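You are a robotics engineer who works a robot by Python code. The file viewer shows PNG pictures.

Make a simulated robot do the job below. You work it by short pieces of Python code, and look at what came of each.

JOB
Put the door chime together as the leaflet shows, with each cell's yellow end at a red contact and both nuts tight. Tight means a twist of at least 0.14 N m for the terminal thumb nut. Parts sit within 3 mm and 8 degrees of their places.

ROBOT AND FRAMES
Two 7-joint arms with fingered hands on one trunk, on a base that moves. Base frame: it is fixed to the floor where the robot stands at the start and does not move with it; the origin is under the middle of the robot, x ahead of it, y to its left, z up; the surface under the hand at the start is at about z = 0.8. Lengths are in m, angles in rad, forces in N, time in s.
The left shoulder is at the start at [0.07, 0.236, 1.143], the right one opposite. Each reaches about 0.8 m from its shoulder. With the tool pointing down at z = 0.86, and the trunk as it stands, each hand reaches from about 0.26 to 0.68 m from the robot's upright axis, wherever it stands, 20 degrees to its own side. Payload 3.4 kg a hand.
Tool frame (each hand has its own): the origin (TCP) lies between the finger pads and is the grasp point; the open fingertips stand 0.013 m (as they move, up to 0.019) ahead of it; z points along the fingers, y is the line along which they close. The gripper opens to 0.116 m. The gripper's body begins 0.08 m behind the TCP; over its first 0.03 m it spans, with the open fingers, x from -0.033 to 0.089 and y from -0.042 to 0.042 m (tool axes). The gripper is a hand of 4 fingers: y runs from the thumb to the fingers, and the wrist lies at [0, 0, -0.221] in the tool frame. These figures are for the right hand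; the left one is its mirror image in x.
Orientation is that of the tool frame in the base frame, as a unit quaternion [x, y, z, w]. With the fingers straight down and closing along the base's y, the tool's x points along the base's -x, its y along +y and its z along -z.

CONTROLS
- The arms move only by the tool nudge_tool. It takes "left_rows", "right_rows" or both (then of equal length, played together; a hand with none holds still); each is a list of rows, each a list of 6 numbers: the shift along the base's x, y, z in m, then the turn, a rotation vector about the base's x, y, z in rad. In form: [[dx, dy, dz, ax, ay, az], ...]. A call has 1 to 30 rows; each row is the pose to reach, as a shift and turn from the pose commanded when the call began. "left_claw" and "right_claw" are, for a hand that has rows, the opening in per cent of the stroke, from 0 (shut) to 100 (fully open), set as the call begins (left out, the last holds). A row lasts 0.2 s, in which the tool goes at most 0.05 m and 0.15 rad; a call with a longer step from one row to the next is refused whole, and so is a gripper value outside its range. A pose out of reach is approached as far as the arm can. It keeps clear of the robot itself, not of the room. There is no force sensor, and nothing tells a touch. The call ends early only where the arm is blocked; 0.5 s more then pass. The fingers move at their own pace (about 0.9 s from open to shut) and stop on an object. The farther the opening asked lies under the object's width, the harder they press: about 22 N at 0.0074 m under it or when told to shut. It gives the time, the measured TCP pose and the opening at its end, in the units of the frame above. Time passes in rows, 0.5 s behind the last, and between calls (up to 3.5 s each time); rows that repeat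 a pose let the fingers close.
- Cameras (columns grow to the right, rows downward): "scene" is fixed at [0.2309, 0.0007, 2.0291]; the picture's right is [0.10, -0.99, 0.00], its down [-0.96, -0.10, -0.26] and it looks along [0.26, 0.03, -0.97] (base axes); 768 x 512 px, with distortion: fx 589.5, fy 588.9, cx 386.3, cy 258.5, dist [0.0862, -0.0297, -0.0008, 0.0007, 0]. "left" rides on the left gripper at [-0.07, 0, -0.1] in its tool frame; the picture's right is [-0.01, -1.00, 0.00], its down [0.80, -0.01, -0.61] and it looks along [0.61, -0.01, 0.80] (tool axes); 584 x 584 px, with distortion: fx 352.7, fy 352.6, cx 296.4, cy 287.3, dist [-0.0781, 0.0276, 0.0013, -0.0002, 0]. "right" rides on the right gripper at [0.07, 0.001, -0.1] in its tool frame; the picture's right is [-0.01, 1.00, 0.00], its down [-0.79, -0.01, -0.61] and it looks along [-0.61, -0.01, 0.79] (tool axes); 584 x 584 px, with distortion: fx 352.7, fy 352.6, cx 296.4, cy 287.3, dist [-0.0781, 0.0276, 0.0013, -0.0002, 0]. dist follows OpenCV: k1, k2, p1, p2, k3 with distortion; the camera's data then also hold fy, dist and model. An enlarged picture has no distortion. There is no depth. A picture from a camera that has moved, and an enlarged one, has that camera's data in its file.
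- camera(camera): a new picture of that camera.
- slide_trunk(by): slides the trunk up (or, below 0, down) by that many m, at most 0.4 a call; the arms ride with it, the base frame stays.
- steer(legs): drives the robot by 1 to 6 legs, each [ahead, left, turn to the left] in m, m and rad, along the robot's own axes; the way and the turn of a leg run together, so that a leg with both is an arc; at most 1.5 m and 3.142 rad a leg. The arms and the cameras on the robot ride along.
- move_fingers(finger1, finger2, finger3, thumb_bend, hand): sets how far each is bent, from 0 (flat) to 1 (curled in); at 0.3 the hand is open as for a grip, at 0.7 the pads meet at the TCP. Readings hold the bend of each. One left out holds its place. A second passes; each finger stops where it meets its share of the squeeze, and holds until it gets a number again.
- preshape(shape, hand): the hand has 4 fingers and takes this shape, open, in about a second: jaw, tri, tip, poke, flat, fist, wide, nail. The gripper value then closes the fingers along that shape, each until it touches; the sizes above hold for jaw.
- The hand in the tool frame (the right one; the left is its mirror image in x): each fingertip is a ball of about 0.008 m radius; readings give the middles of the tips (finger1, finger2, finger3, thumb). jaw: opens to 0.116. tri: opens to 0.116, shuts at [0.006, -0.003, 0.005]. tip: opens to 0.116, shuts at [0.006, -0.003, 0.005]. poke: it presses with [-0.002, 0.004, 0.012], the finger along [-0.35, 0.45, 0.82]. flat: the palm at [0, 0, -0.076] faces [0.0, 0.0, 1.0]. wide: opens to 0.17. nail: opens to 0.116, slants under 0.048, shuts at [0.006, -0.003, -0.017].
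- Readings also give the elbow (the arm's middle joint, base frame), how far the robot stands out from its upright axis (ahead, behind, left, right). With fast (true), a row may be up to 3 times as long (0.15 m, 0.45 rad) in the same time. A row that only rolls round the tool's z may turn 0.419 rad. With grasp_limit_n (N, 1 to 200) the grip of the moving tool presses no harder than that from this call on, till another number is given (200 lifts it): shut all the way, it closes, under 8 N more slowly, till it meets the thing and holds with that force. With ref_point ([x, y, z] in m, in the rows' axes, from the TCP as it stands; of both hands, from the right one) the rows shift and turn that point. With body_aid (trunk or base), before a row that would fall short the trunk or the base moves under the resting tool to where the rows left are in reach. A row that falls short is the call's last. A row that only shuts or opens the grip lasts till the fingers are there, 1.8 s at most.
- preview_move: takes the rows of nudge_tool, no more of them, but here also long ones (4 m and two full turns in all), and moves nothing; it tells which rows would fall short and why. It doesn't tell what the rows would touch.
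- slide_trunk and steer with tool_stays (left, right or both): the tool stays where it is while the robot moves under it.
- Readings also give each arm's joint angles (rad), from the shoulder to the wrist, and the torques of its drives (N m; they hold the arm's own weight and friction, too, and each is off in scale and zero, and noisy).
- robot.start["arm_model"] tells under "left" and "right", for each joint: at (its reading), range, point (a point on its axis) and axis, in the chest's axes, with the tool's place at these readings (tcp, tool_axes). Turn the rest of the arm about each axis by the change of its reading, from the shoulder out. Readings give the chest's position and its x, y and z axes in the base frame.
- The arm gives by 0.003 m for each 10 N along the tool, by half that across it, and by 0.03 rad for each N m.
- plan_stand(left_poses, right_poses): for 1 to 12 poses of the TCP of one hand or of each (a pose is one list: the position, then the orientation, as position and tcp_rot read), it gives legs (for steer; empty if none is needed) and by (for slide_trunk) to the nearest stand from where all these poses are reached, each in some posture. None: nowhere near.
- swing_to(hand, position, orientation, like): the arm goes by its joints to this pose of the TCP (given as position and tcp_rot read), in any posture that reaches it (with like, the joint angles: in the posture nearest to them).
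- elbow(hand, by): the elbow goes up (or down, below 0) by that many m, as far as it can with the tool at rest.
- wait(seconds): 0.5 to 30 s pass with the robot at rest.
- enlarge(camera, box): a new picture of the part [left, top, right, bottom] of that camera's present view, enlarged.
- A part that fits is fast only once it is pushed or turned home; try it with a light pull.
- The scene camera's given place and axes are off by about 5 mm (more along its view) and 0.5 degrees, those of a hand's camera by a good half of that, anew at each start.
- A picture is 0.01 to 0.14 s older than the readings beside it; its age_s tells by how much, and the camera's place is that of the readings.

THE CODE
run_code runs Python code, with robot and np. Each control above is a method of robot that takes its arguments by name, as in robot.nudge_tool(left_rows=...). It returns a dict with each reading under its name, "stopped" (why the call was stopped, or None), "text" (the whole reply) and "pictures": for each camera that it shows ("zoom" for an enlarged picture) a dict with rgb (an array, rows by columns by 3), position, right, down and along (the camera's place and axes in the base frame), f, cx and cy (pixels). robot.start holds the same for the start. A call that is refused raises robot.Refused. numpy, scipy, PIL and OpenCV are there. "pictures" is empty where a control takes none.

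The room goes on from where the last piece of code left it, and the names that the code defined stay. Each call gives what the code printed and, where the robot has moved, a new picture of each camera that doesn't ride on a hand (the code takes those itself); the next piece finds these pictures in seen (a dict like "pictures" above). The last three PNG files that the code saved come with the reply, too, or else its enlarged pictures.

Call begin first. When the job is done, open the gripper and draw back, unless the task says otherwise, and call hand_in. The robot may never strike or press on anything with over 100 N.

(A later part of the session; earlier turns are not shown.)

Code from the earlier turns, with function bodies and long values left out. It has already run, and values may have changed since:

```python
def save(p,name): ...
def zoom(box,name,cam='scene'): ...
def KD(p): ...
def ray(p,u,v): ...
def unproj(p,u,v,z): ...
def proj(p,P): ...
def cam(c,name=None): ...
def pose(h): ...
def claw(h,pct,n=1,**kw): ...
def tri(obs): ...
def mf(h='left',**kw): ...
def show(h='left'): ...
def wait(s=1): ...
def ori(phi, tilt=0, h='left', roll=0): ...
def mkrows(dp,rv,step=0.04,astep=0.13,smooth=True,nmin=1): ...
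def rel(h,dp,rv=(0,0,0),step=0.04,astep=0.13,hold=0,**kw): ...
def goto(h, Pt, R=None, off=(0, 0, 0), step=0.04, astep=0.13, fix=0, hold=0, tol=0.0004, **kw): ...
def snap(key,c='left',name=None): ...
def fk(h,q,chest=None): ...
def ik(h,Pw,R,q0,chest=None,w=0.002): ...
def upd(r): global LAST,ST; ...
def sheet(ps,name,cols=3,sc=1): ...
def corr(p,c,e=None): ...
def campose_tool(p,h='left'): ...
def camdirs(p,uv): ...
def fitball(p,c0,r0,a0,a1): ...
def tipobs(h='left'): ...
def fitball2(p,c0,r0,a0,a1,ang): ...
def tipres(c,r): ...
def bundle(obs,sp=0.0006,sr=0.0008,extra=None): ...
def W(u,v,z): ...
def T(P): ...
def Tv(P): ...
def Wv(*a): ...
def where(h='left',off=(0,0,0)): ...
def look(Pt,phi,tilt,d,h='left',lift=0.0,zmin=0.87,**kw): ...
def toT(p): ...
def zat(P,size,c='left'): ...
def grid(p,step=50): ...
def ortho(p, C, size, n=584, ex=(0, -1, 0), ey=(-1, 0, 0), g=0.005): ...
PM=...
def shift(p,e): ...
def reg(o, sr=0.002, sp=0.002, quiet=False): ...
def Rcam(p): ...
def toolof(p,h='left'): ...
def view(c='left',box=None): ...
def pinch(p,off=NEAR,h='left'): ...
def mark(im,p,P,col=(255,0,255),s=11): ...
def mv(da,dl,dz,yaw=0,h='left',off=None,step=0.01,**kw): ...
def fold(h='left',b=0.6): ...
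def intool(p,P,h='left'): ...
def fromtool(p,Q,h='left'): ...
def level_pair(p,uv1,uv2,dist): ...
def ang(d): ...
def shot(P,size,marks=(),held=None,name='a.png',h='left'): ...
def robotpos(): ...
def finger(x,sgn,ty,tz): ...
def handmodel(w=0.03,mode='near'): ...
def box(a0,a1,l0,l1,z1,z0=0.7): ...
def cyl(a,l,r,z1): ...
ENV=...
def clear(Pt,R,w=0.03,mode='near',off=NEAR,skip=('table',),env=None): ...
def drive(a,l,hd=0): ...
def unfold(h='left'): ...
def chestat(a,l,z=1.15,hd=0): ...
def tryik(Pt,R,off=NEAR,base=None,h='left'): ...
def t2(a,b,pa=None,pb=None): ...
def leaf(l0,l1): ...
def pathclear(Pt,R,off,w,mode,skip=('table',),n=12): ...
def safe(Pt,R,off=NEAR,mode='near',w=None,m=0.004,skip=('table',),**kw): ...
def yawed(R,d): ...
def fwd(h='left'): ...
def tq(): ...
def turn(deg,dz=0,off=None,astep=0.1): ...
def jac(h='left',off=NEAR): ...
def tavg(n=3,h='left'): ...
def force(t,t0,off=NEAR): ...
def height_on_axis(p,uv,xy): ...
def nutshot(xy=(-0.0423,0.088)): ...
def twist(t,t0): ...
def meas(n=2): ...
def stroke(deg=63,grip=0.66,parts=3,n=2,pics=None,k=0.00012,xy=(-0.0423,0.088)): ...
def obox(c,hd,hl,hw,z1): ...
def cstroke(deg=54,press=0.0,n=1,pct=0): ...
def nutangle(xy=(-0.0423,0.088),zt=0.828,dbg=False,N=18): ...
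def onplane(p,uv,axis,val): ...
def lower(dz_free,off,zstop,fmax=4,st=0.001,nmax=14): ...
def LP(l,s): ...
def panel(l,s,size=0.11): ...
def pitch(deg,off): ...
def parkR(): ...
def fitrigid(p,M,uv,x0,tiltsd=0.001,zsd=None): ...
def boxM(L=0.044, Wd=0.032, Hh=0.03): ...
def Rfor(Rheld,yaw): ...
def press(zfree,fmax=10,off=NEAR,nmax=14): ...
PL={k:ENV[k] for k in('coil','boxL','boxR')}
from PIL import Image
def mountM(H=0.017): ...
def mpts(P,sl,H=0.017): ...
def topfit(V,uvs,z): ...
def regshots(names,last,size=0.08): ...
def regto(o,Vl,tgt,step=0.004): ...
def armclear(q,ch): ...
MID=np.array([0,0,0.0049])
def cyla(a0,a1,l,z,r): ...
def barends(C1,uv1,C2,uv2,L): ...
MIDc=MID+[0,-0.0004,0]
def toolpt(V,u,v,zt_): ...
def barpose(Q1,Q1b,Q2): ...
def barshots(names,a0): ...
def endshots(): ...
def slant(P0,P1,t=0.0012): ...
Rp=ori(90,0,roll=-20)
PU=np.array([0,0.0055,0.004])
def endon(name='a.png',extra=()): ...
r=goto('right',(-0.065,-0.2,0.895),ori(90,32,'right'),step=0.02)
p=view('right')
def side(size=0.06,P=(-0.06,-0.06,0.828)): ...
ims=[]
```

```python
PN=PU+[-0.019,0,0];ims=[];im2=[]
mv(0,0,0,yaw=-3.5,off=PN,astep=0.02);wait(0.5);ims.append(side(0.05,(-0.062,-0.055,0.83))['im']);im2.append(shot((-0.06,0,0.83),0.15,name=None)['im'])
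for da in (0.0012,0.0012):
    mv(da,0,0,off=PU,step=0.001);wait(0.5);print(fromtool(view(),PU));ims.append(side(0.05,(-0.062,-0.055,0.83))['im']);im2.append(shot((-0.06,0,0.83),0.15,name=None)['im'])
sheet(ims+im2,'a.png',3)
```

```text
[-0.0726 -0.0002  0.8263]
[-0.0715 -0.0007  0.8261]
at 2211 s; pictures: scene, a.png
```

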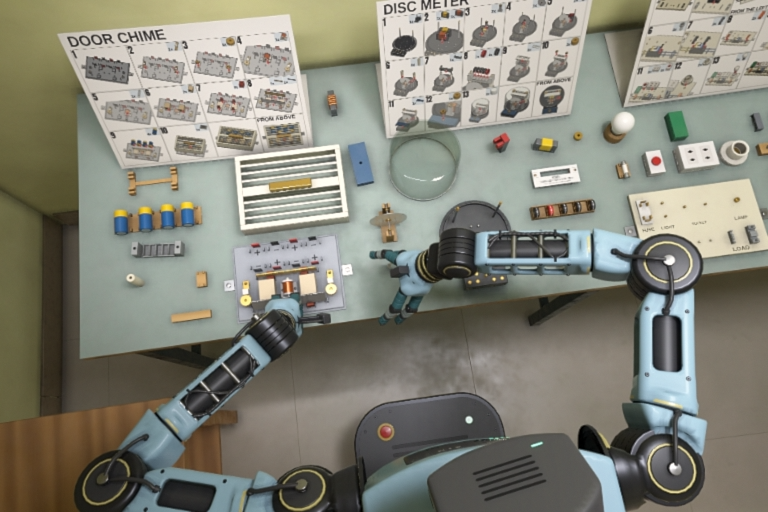

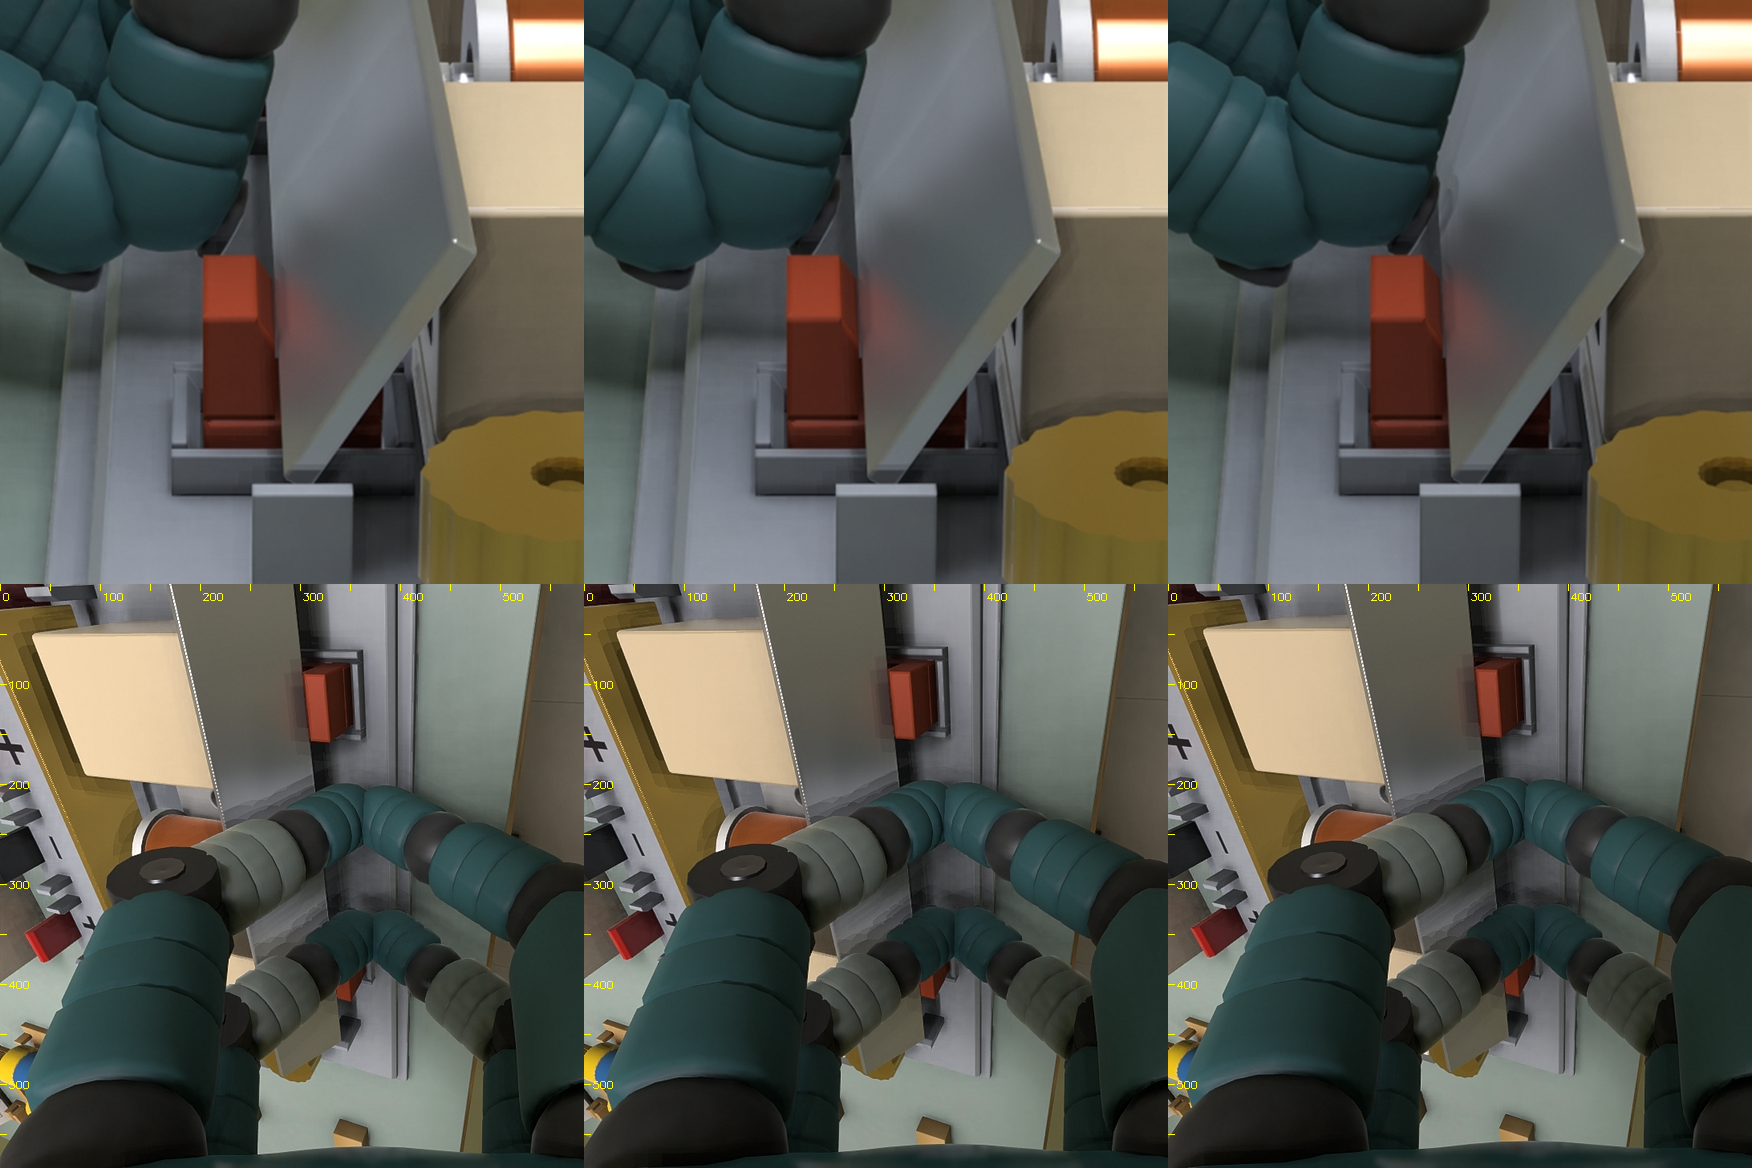

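```python
mv(-0.006,0,0,off=PU,step=0.002);mv(-0.005,0,0.035,off=PU,step=0.01)
goto('left',(-0.054,0,0.865),ori(90,0),off=MID,step=0.01,left_claw=35);claw('left',11,3);wait(0.5);show()
PL['steel']=slant((-0.0631,0.8203),(-0.0502,0.8406))
for z in (0.8395,0.838,0.837): print(clear((-0.054,0,z),ori(90,0),0.012,'all',MID,skip=(),env=PL)[:4])
goto('left',(-0.054,0,0.852),ori(90,0),off=MID,step=0.004,fix=1);wait(0.5)
Vs=[shot(PM[n],0.035,marks=[n],name=None) for n in ('P4','FL','studL','cr')]
S=side(0.06,(-0.055,-0.04,0.838))
sheet([v['im'] for v in Vs]+[shot((-0.055,-0.02,0.84),0.07,name=None,held=MID)['im'],S['im']],'a.png',3)
```

```text
jaw 0.0136 [0.66, 0.66, 0.66, 0.65] [[-0.0189, 0.0136, 0.0046], [0.0191, 0.0148, 0.004], [0.0194, -0.0136, 0.0032], [-0.0189, -0.0142, 0.004]]
[(-0.0005, 'boxL'), (-0.0005, 'boxR'), (0.0011, 'coil'), (0.0012, 'steel')]
[(-0.0006, 'boxL'), (-0.0006, 'boxR'), (0.0004, 'coil'), (0.0014, 'steel')]
[(-0.0006, 'boxL'), (-0.0006, 'boxR'), (-0.0, 'coil'), (0.0017, 'steel')]
held [-0.0549  0.001   0.8507]
at 2219 s; pictures: scene, a.png
```

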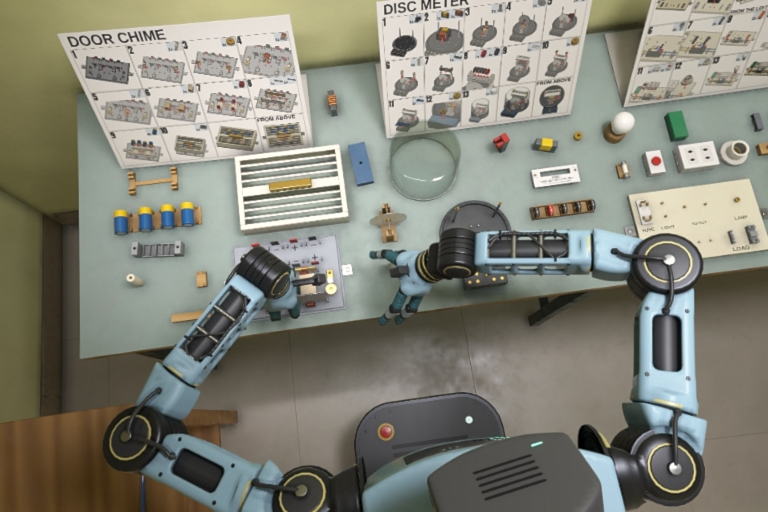

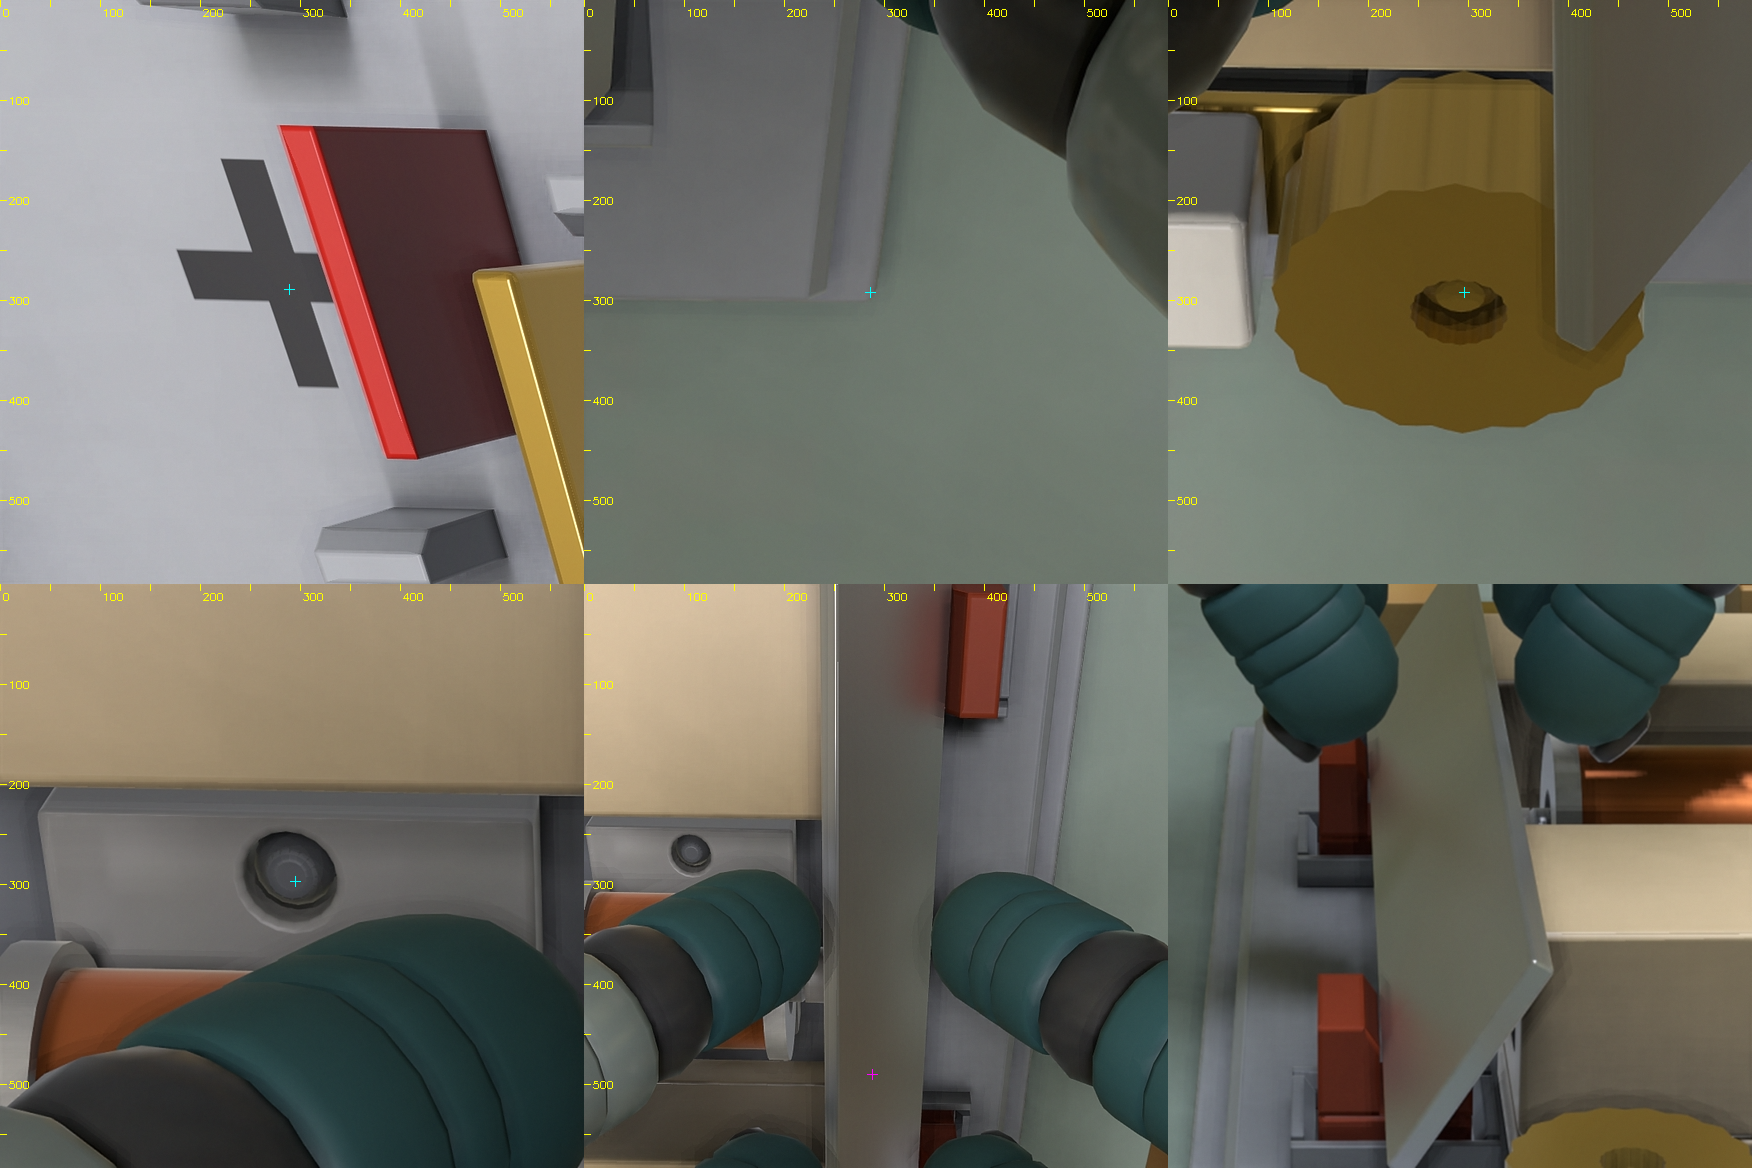

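```python
e=reg([(Vs[0],280,276,'P4'),(Vs[1],292,300,'FL'),(Vs[2],292,296,'studL'),(Vs[3],291,287,'cr')])
P=pinch(shift(Vs[0],e),MID);print(P)
mv(0.0015,-0.0007-P[1],0,off=MID,step=0.002)
F=lower(0.8435-P[2],MID,0.8385,fmax=2.5,nmax=6)
S=side(0.06,(-0.055,-0.04,0.835))
sheet([shot((-0.055,-0.02,0.84),0.07,name=None,held=MID)['im'],S['im']],'a.png',2)
```

```text
reg [-0.0001  0.0009 -0.0008 -0.0023 -0.0017 -0.0003] res mm [-0.06 -0.04 -0.14 -0.12  0.12 -0.02  0.07  0.14]
[-0.055   0.0019  0.8499]
0.8430 F [ 0.1  0.1 -0.5] | 0.8423 F [-0.1 -0.   0.2] | 0.8419 F [-0.1  0.   0.1] | 0.8404 F [0.1 0.2 0.3] | 0.8405 F [0.2 1.  0.9] | 0.8393 F [0.6 2.4 2.5] | 
held [-0.0529 -0.0021  0.8394]
at 2234 s; pictures: scene, a.png
```

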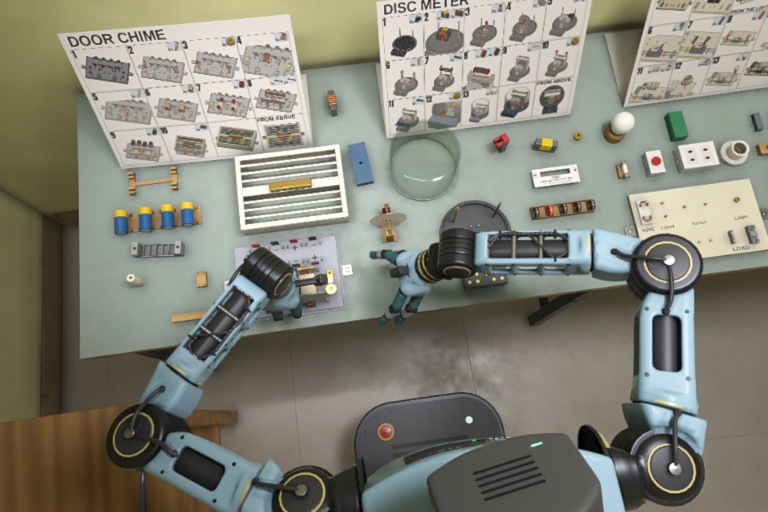

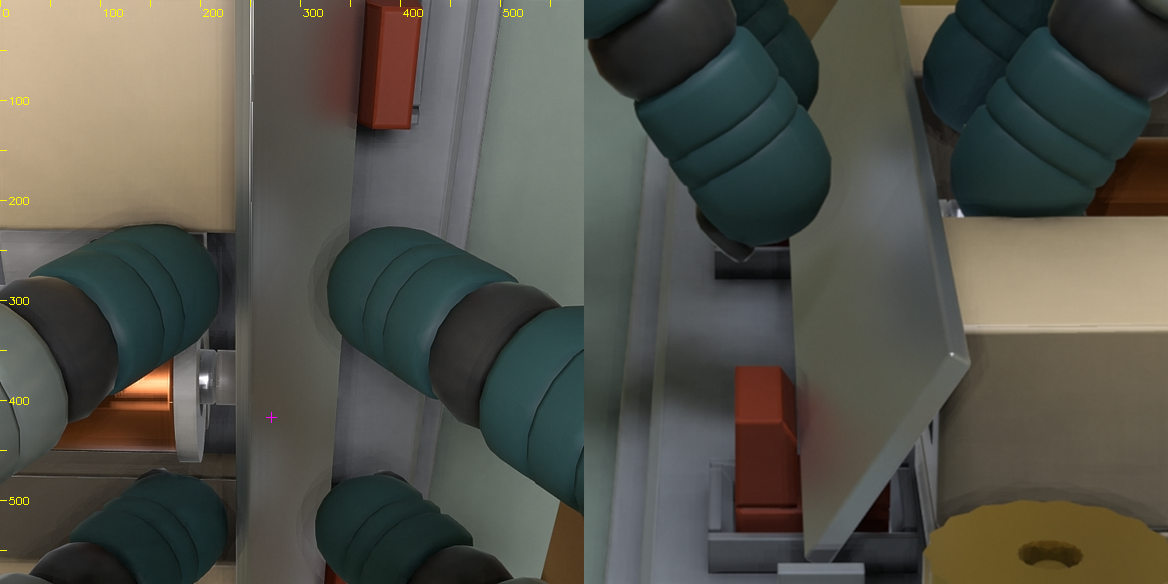

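```python
mv(0,0.0016,0,off=MID);mv(0,0,-0.0005,off=MID);ims=[];im2=[]
for da in (-0.003,-0.003,-0.003):
    mv(da,0,0,off=MID,step=0.001);wait(0.5);print(fromtool(view(),MID));ims.append(side(0.06,(-0.058,-0.045,0.833))['im']);im2.append(shot((-0.06,-0.03,0.835),0.09,name=None)['im'])
sheet(ims+im2,'a.png',3)
```

```text
[-0.0563 -0.0021  0.838 ]
[-0.0593 -0.0008  0.838 ]
[-0.0619 -0.0001  0.8374]
at 2246 s; pictures: scene, a.png
```

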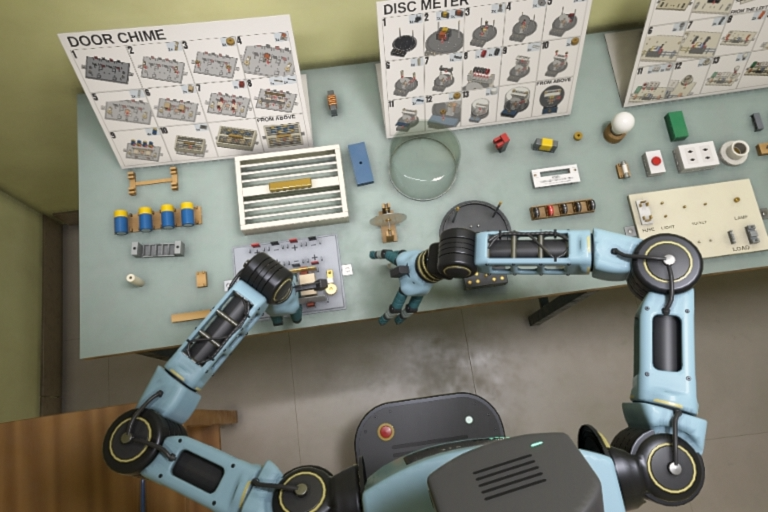

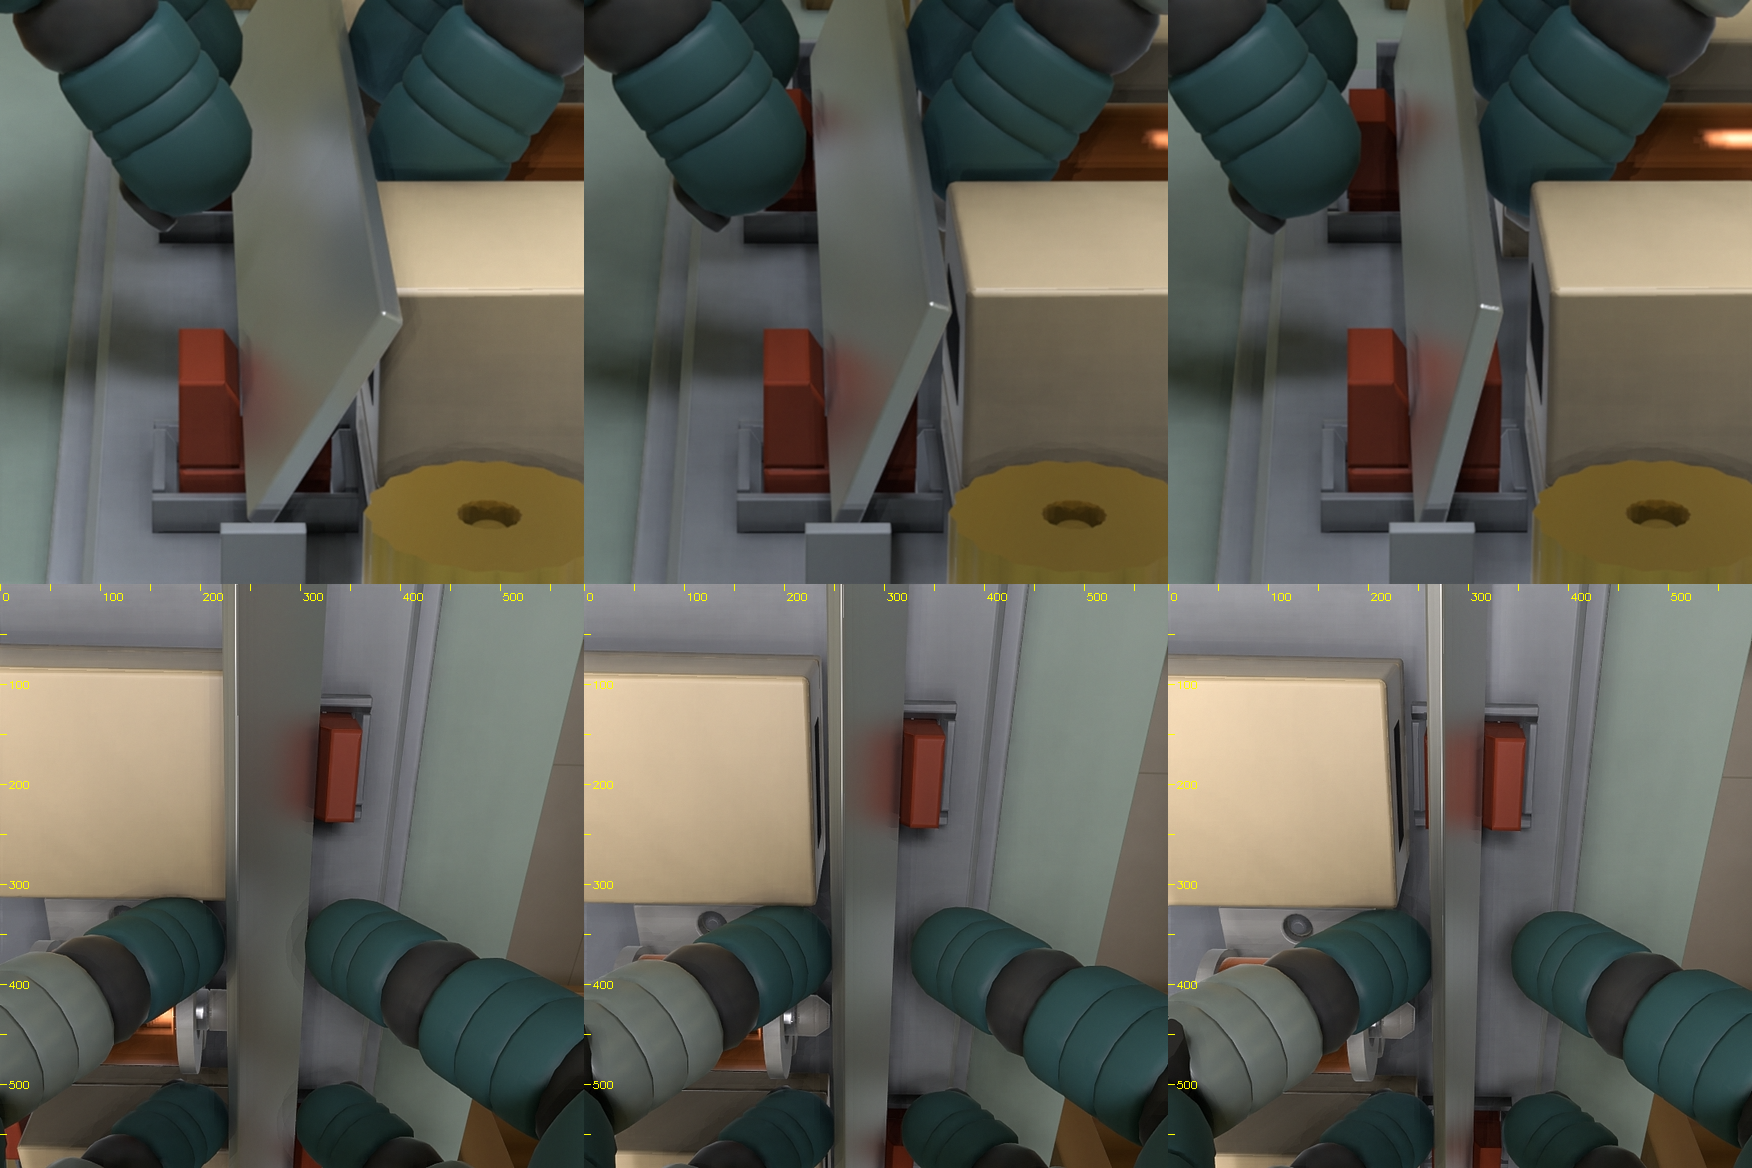

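```python
ims=[];im2=[]
for da in (-0.0018,-0.0015,-0.0012):
    mv(da,0,-0.0005,off=MID,step=0.001);wait(0.5);print(fromtool(view(),MID));ims.append(side(0.06,(-0.058,-0.045,0.833))['im']);im2.append(shot((-0.06,-0.03,0.835),0.09,name=None)['im'])
sheet(ims+im2,'a.png',3)
```

```text
[-0.064   0.0009  0.8375]
[-0.0662 -0.0003  0.8371]
[-0.0661 -0.0003  0.8371]
at 2250 s; pictures: scene, a.png
```

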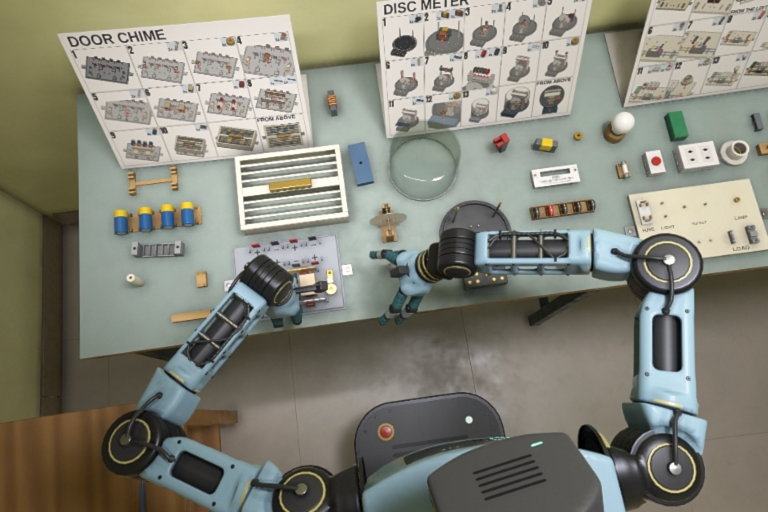

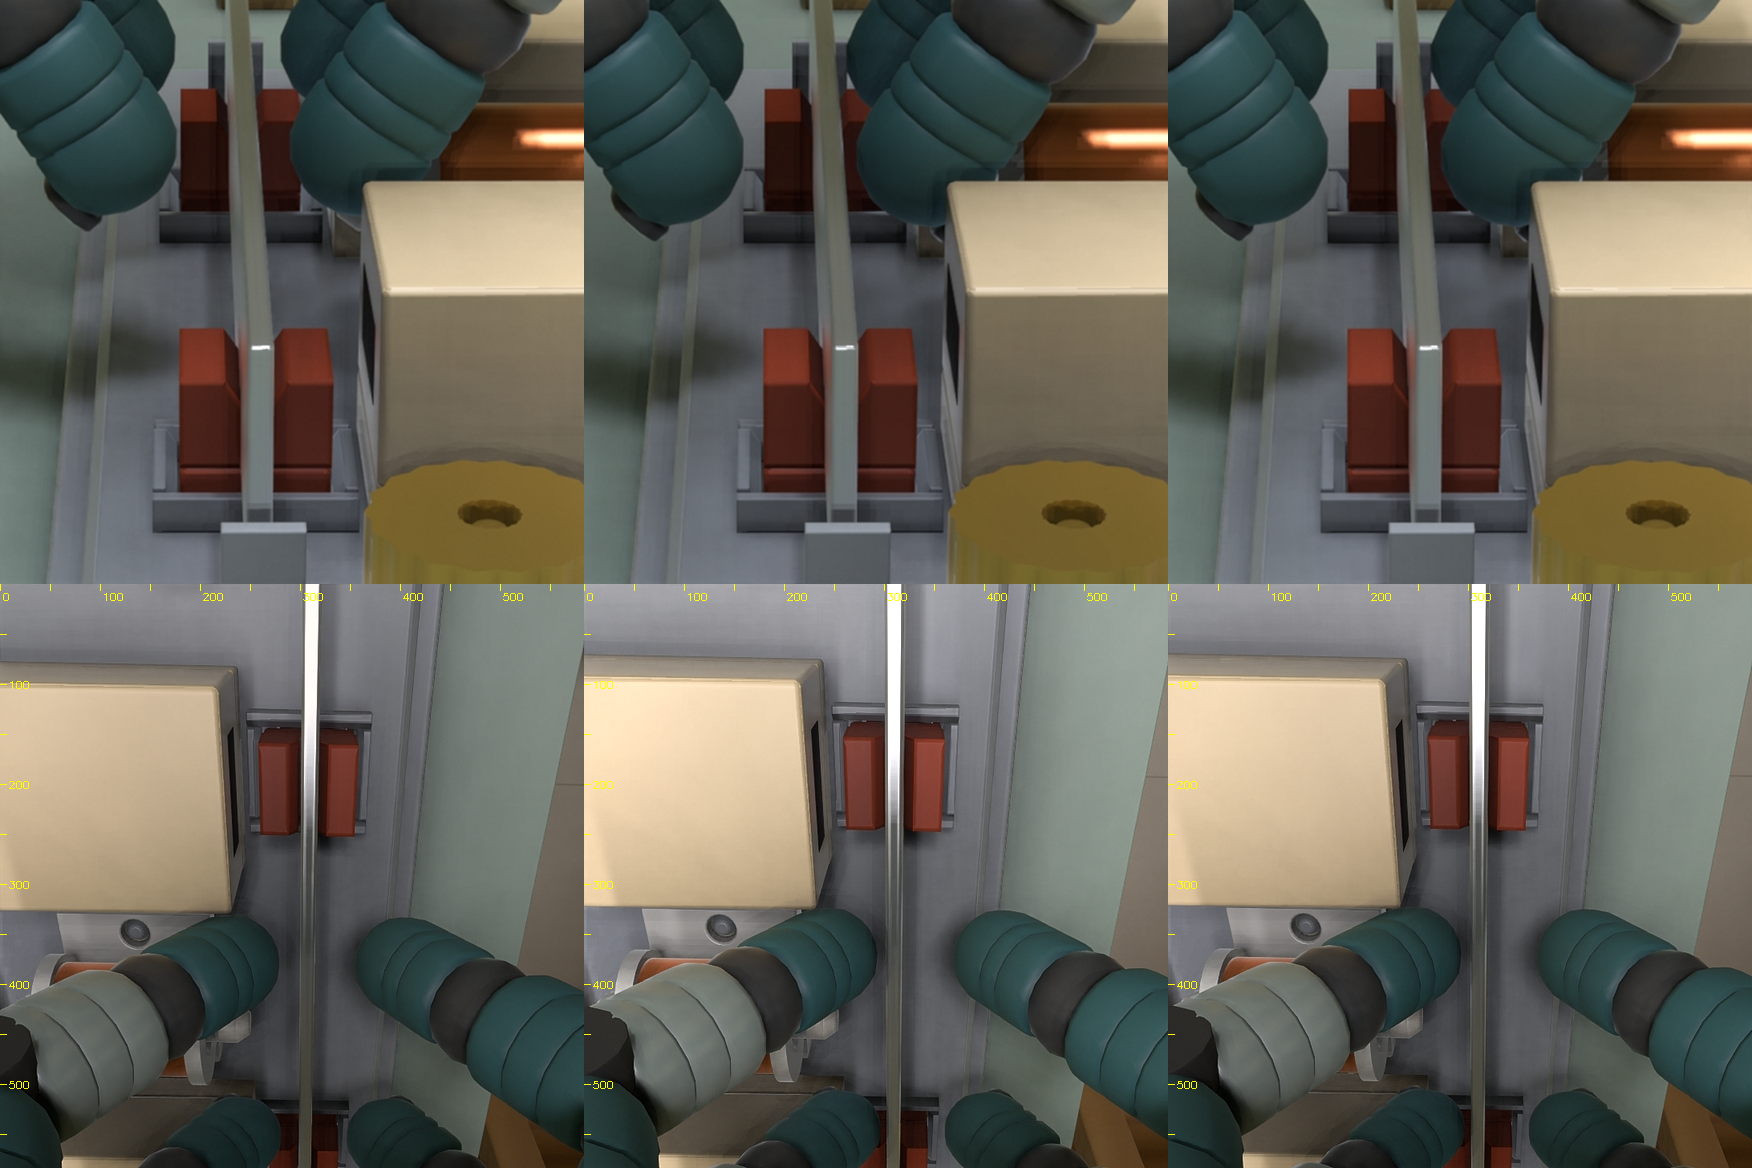

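```python
mv(0.003,0,0.002,off=MID,step=0.002);mv(0,0,0.012,off=MID,step=0.003);claw('left',0,3);wait(0.5)
P=pinch(view(),MIDc);mv(-0.0623-P[0],0-P[1],0,off=MID)
press(0.847,fmax=6,off=MID,nmax=10)
S=side(0.06,(-0.058,-0.045,0.833))
mv(0,0,0.02,off=MID);claw('left',40,2);mv(0,-0.012,0,off=MID);wait(0.5)
Vs=[shot(PM[n],0.035,marks=[n],name=None) for n in ('P4','FL','studL')]
Vs+=[shot((-0.0625,-0.07,0.8386),0.035,name=None,marks=[(-0.0625,-0.075,0.8386)]),shot((-0.0625,0.07,0.8386),0.035,name=None,marks=[(-0.0625,0.075,0.8386)])]
sheet([v['im'] for v in Vs]+[S['im']],'a.png',3)
PL['steel']=box(-0.0638,-0.0612,-0.075,0.075,0.8386);ENV['steelP']=PL['steel']
```

```text
0.8476 0.5 | 0.8459 0.2 | 0.8456 0.2 | 0.8451 1.0 | 0.8426 3.3 | 0.8425 3.5 | 0.8431 6.1 |
at 2270 s; pictures: scene, a.png
```

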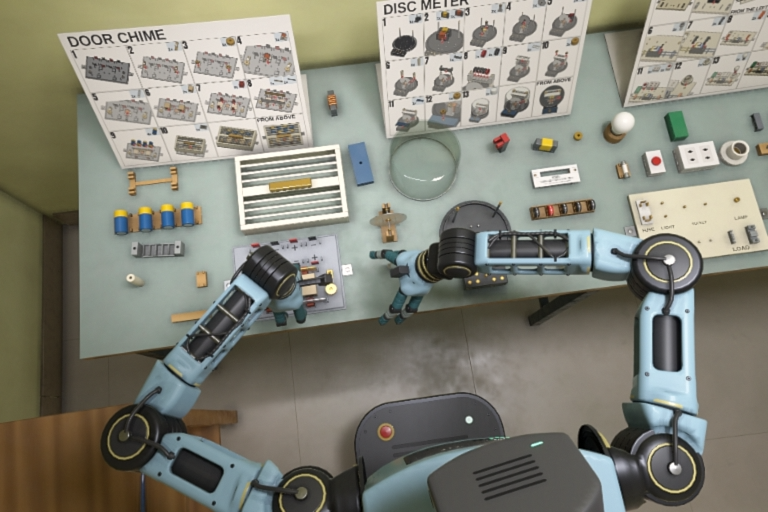

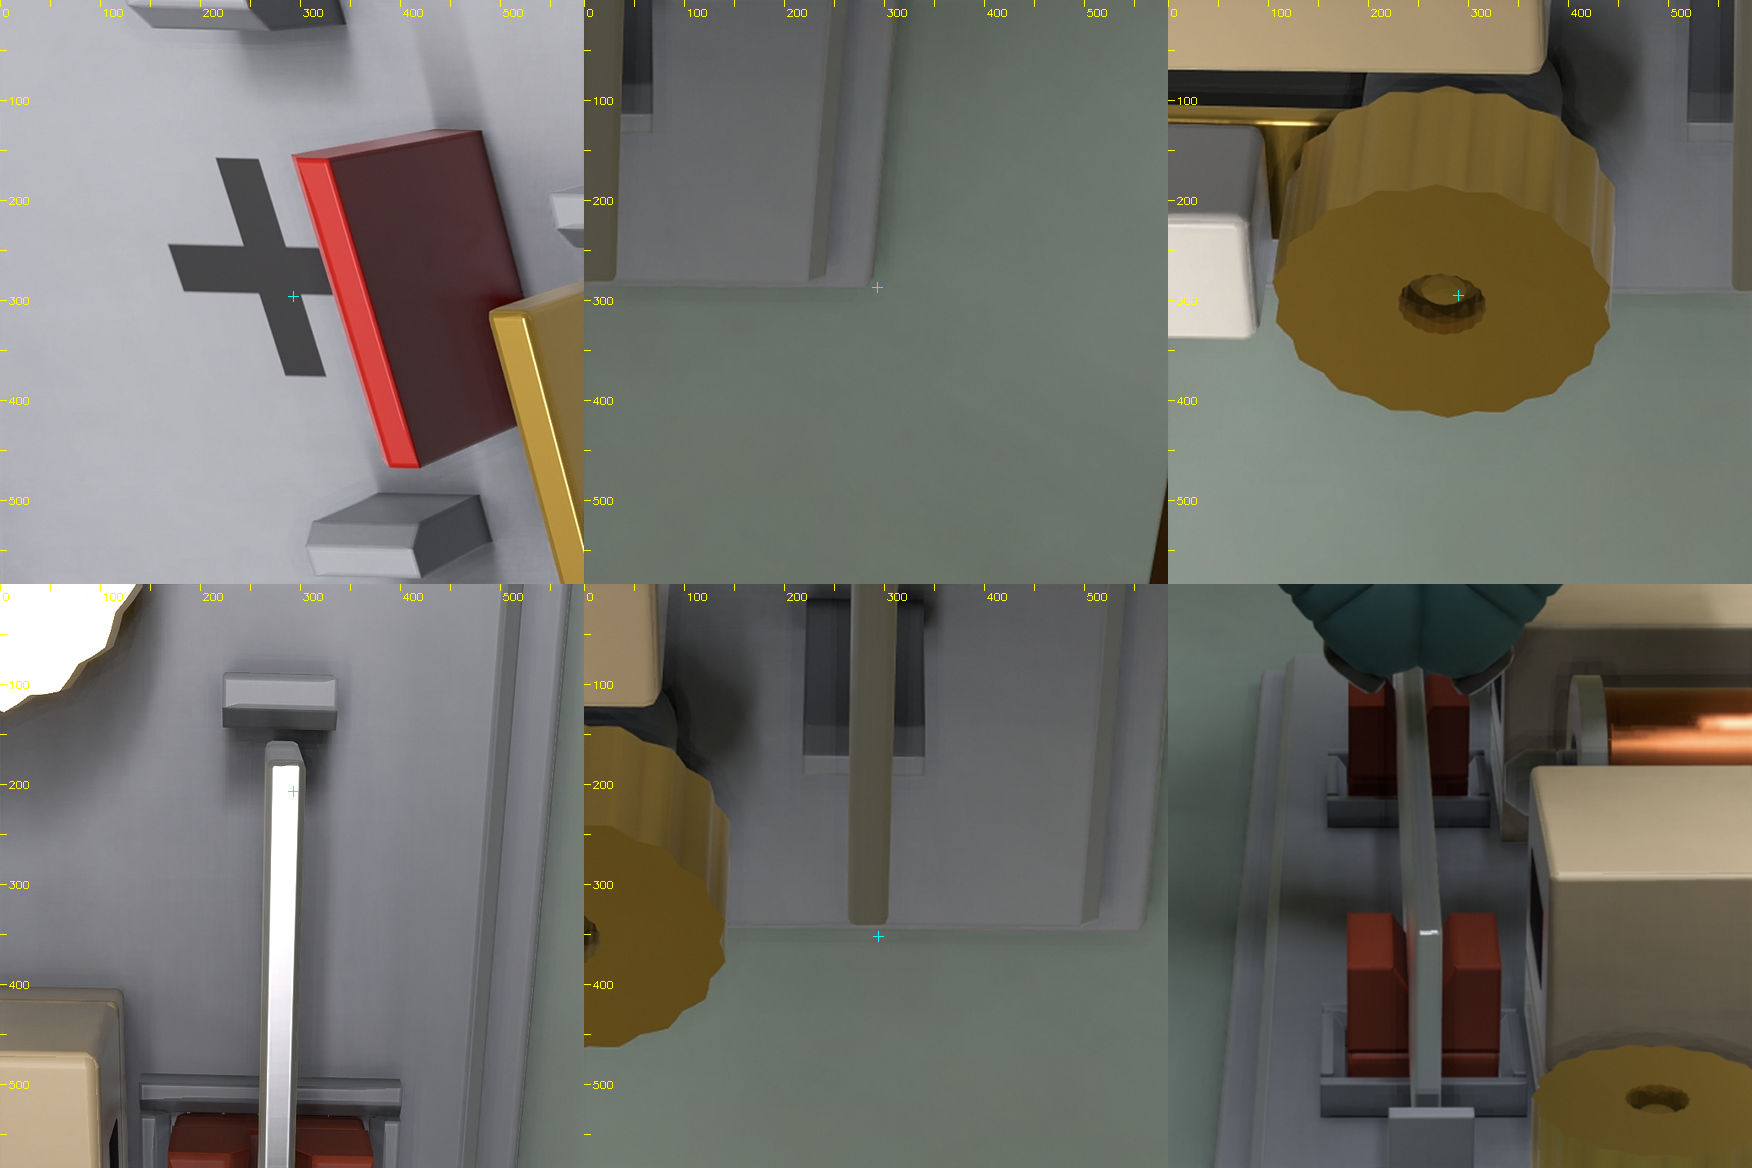

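```python
e=reg([(Vs[0],273,270,'P4'),(Vs[1],287,287,'FL'),(Vs[2],275,290,'studL')])
barends(shift(Vs[3],e),(286,176),shift(Vs[4],e),(284,340),0.150)
claw('left',100,2);mv(0,0,0.03,off=MID);goto('left',(-0.028,0.06,0.90),ori(90,0),off=MID);wait(0.5)
p=view('left');im=ortho(p,(-0.028,0,0.8285),0.1,n=700,g=0.01);Image.fromarray(im).save('a.png')
V=shot((-0.028,0,0.8285),0.065,marks=[(-0.052,0,0.8285),(-0.0045,0,0.8285),'cl','cr'],name='b.png')
```

```text
reg [-0.0006  0.0014 -0.0008 -0.001  -0.0009  0.0017] res mm [-0.04  0.03 -0.06 -0.08  0.12  0.03]
ends [-0.0624 -0.0752  0.8382] [-0.0626  0.0748  0.8382] mid [-0.0625 -0.0002  0.8382] dir 90.04
at 2274 s; pictures: scene, a.png, b.png
```

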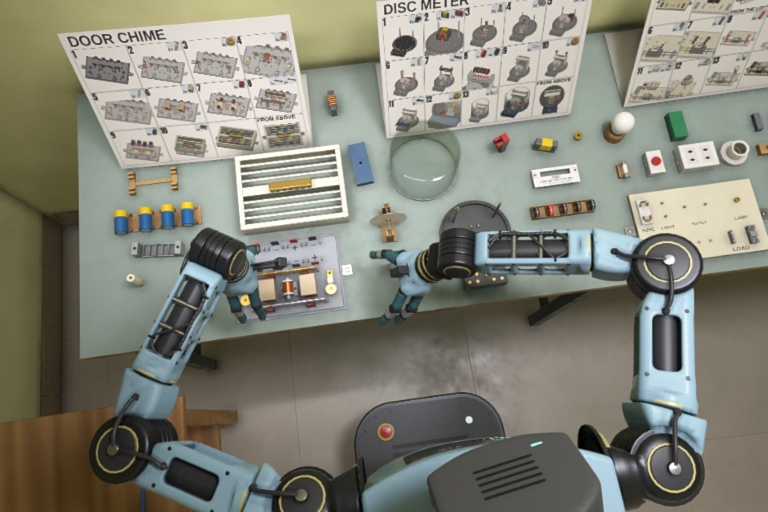

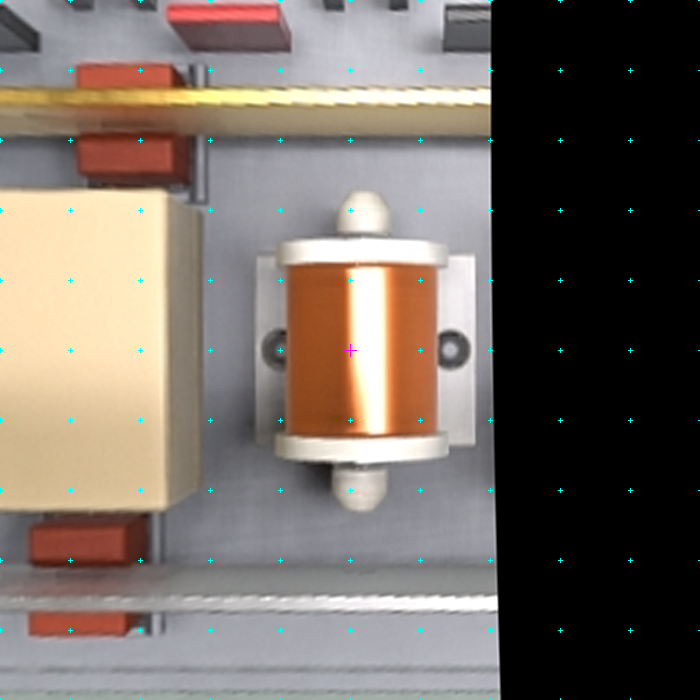

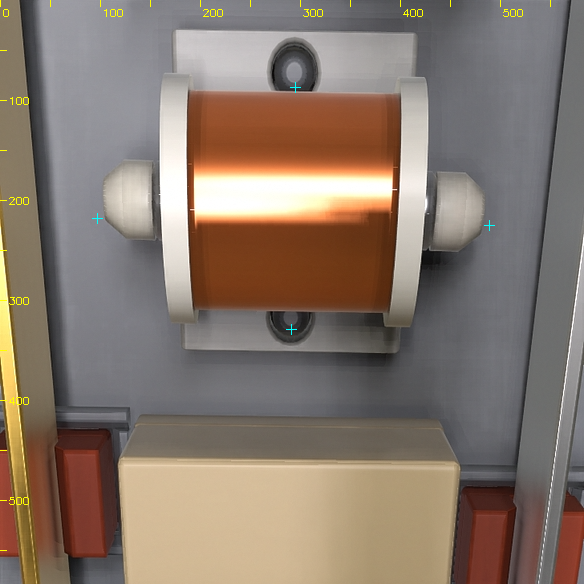

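```python
goto('left',(0.0,0.1,0.95),ori(30,0),off=MID)
parkR()
drive(-0.42,-0.12)
print(safe((0.165,0.228,0.90),ori(0,0),off=MID,mode='all'));wait(0.5)
pA=view('left');A=[shot((0.145,0.198,0.812),0.05,name=None),shot((0.185,0.198,0.812),0.05,name=None),shot((0.145,0.244,0.812),0.05,name=None)]
print(safe((0.20,0.228,0.90),ori(90,15),off=MID,mode='all'));wait(0.5)
pB=view('left');B=[shot((0.145,0.198,0.812),0.05,name=None),shot((0.185,0.198,0.812),0.05,name=None),shot((0.145,0.244,0.812),0.05,name=None)]
sheet([x['im'] for x in A+B],'a.png',3);sheet([pA,pB],'b.png',2)
```

```text
robot at [-0.4889 -0.2844] heading -0.1 chest z 1.1643 [0.552, 0.263, 0.544, 0.421]
right pt [-0.1273 -0.6481  1.0675] phi 0.0 tilt -0.2 roll 0.0 q [2.239, 1.499, -1.848, 2.084, 1.81, -1.887, -0.96] w 0.1157
robot at [-0.4889 -0.2844] heading -0.1 chest z 1.1658 [0.551, 0.263, 0.543, 0.571]
robot at [-0.4229 -0.1246] heading 0.5 chest z 1.1674 [0.551, 0.263, 0.542, 0.572]
[(0.0583, 'cells'), (0.067, 'greypart')]
[(0.0535, 'cells'), (0.0591, 'greypart')]
at 2289 s; pictures: scene, a.png, b.png
```

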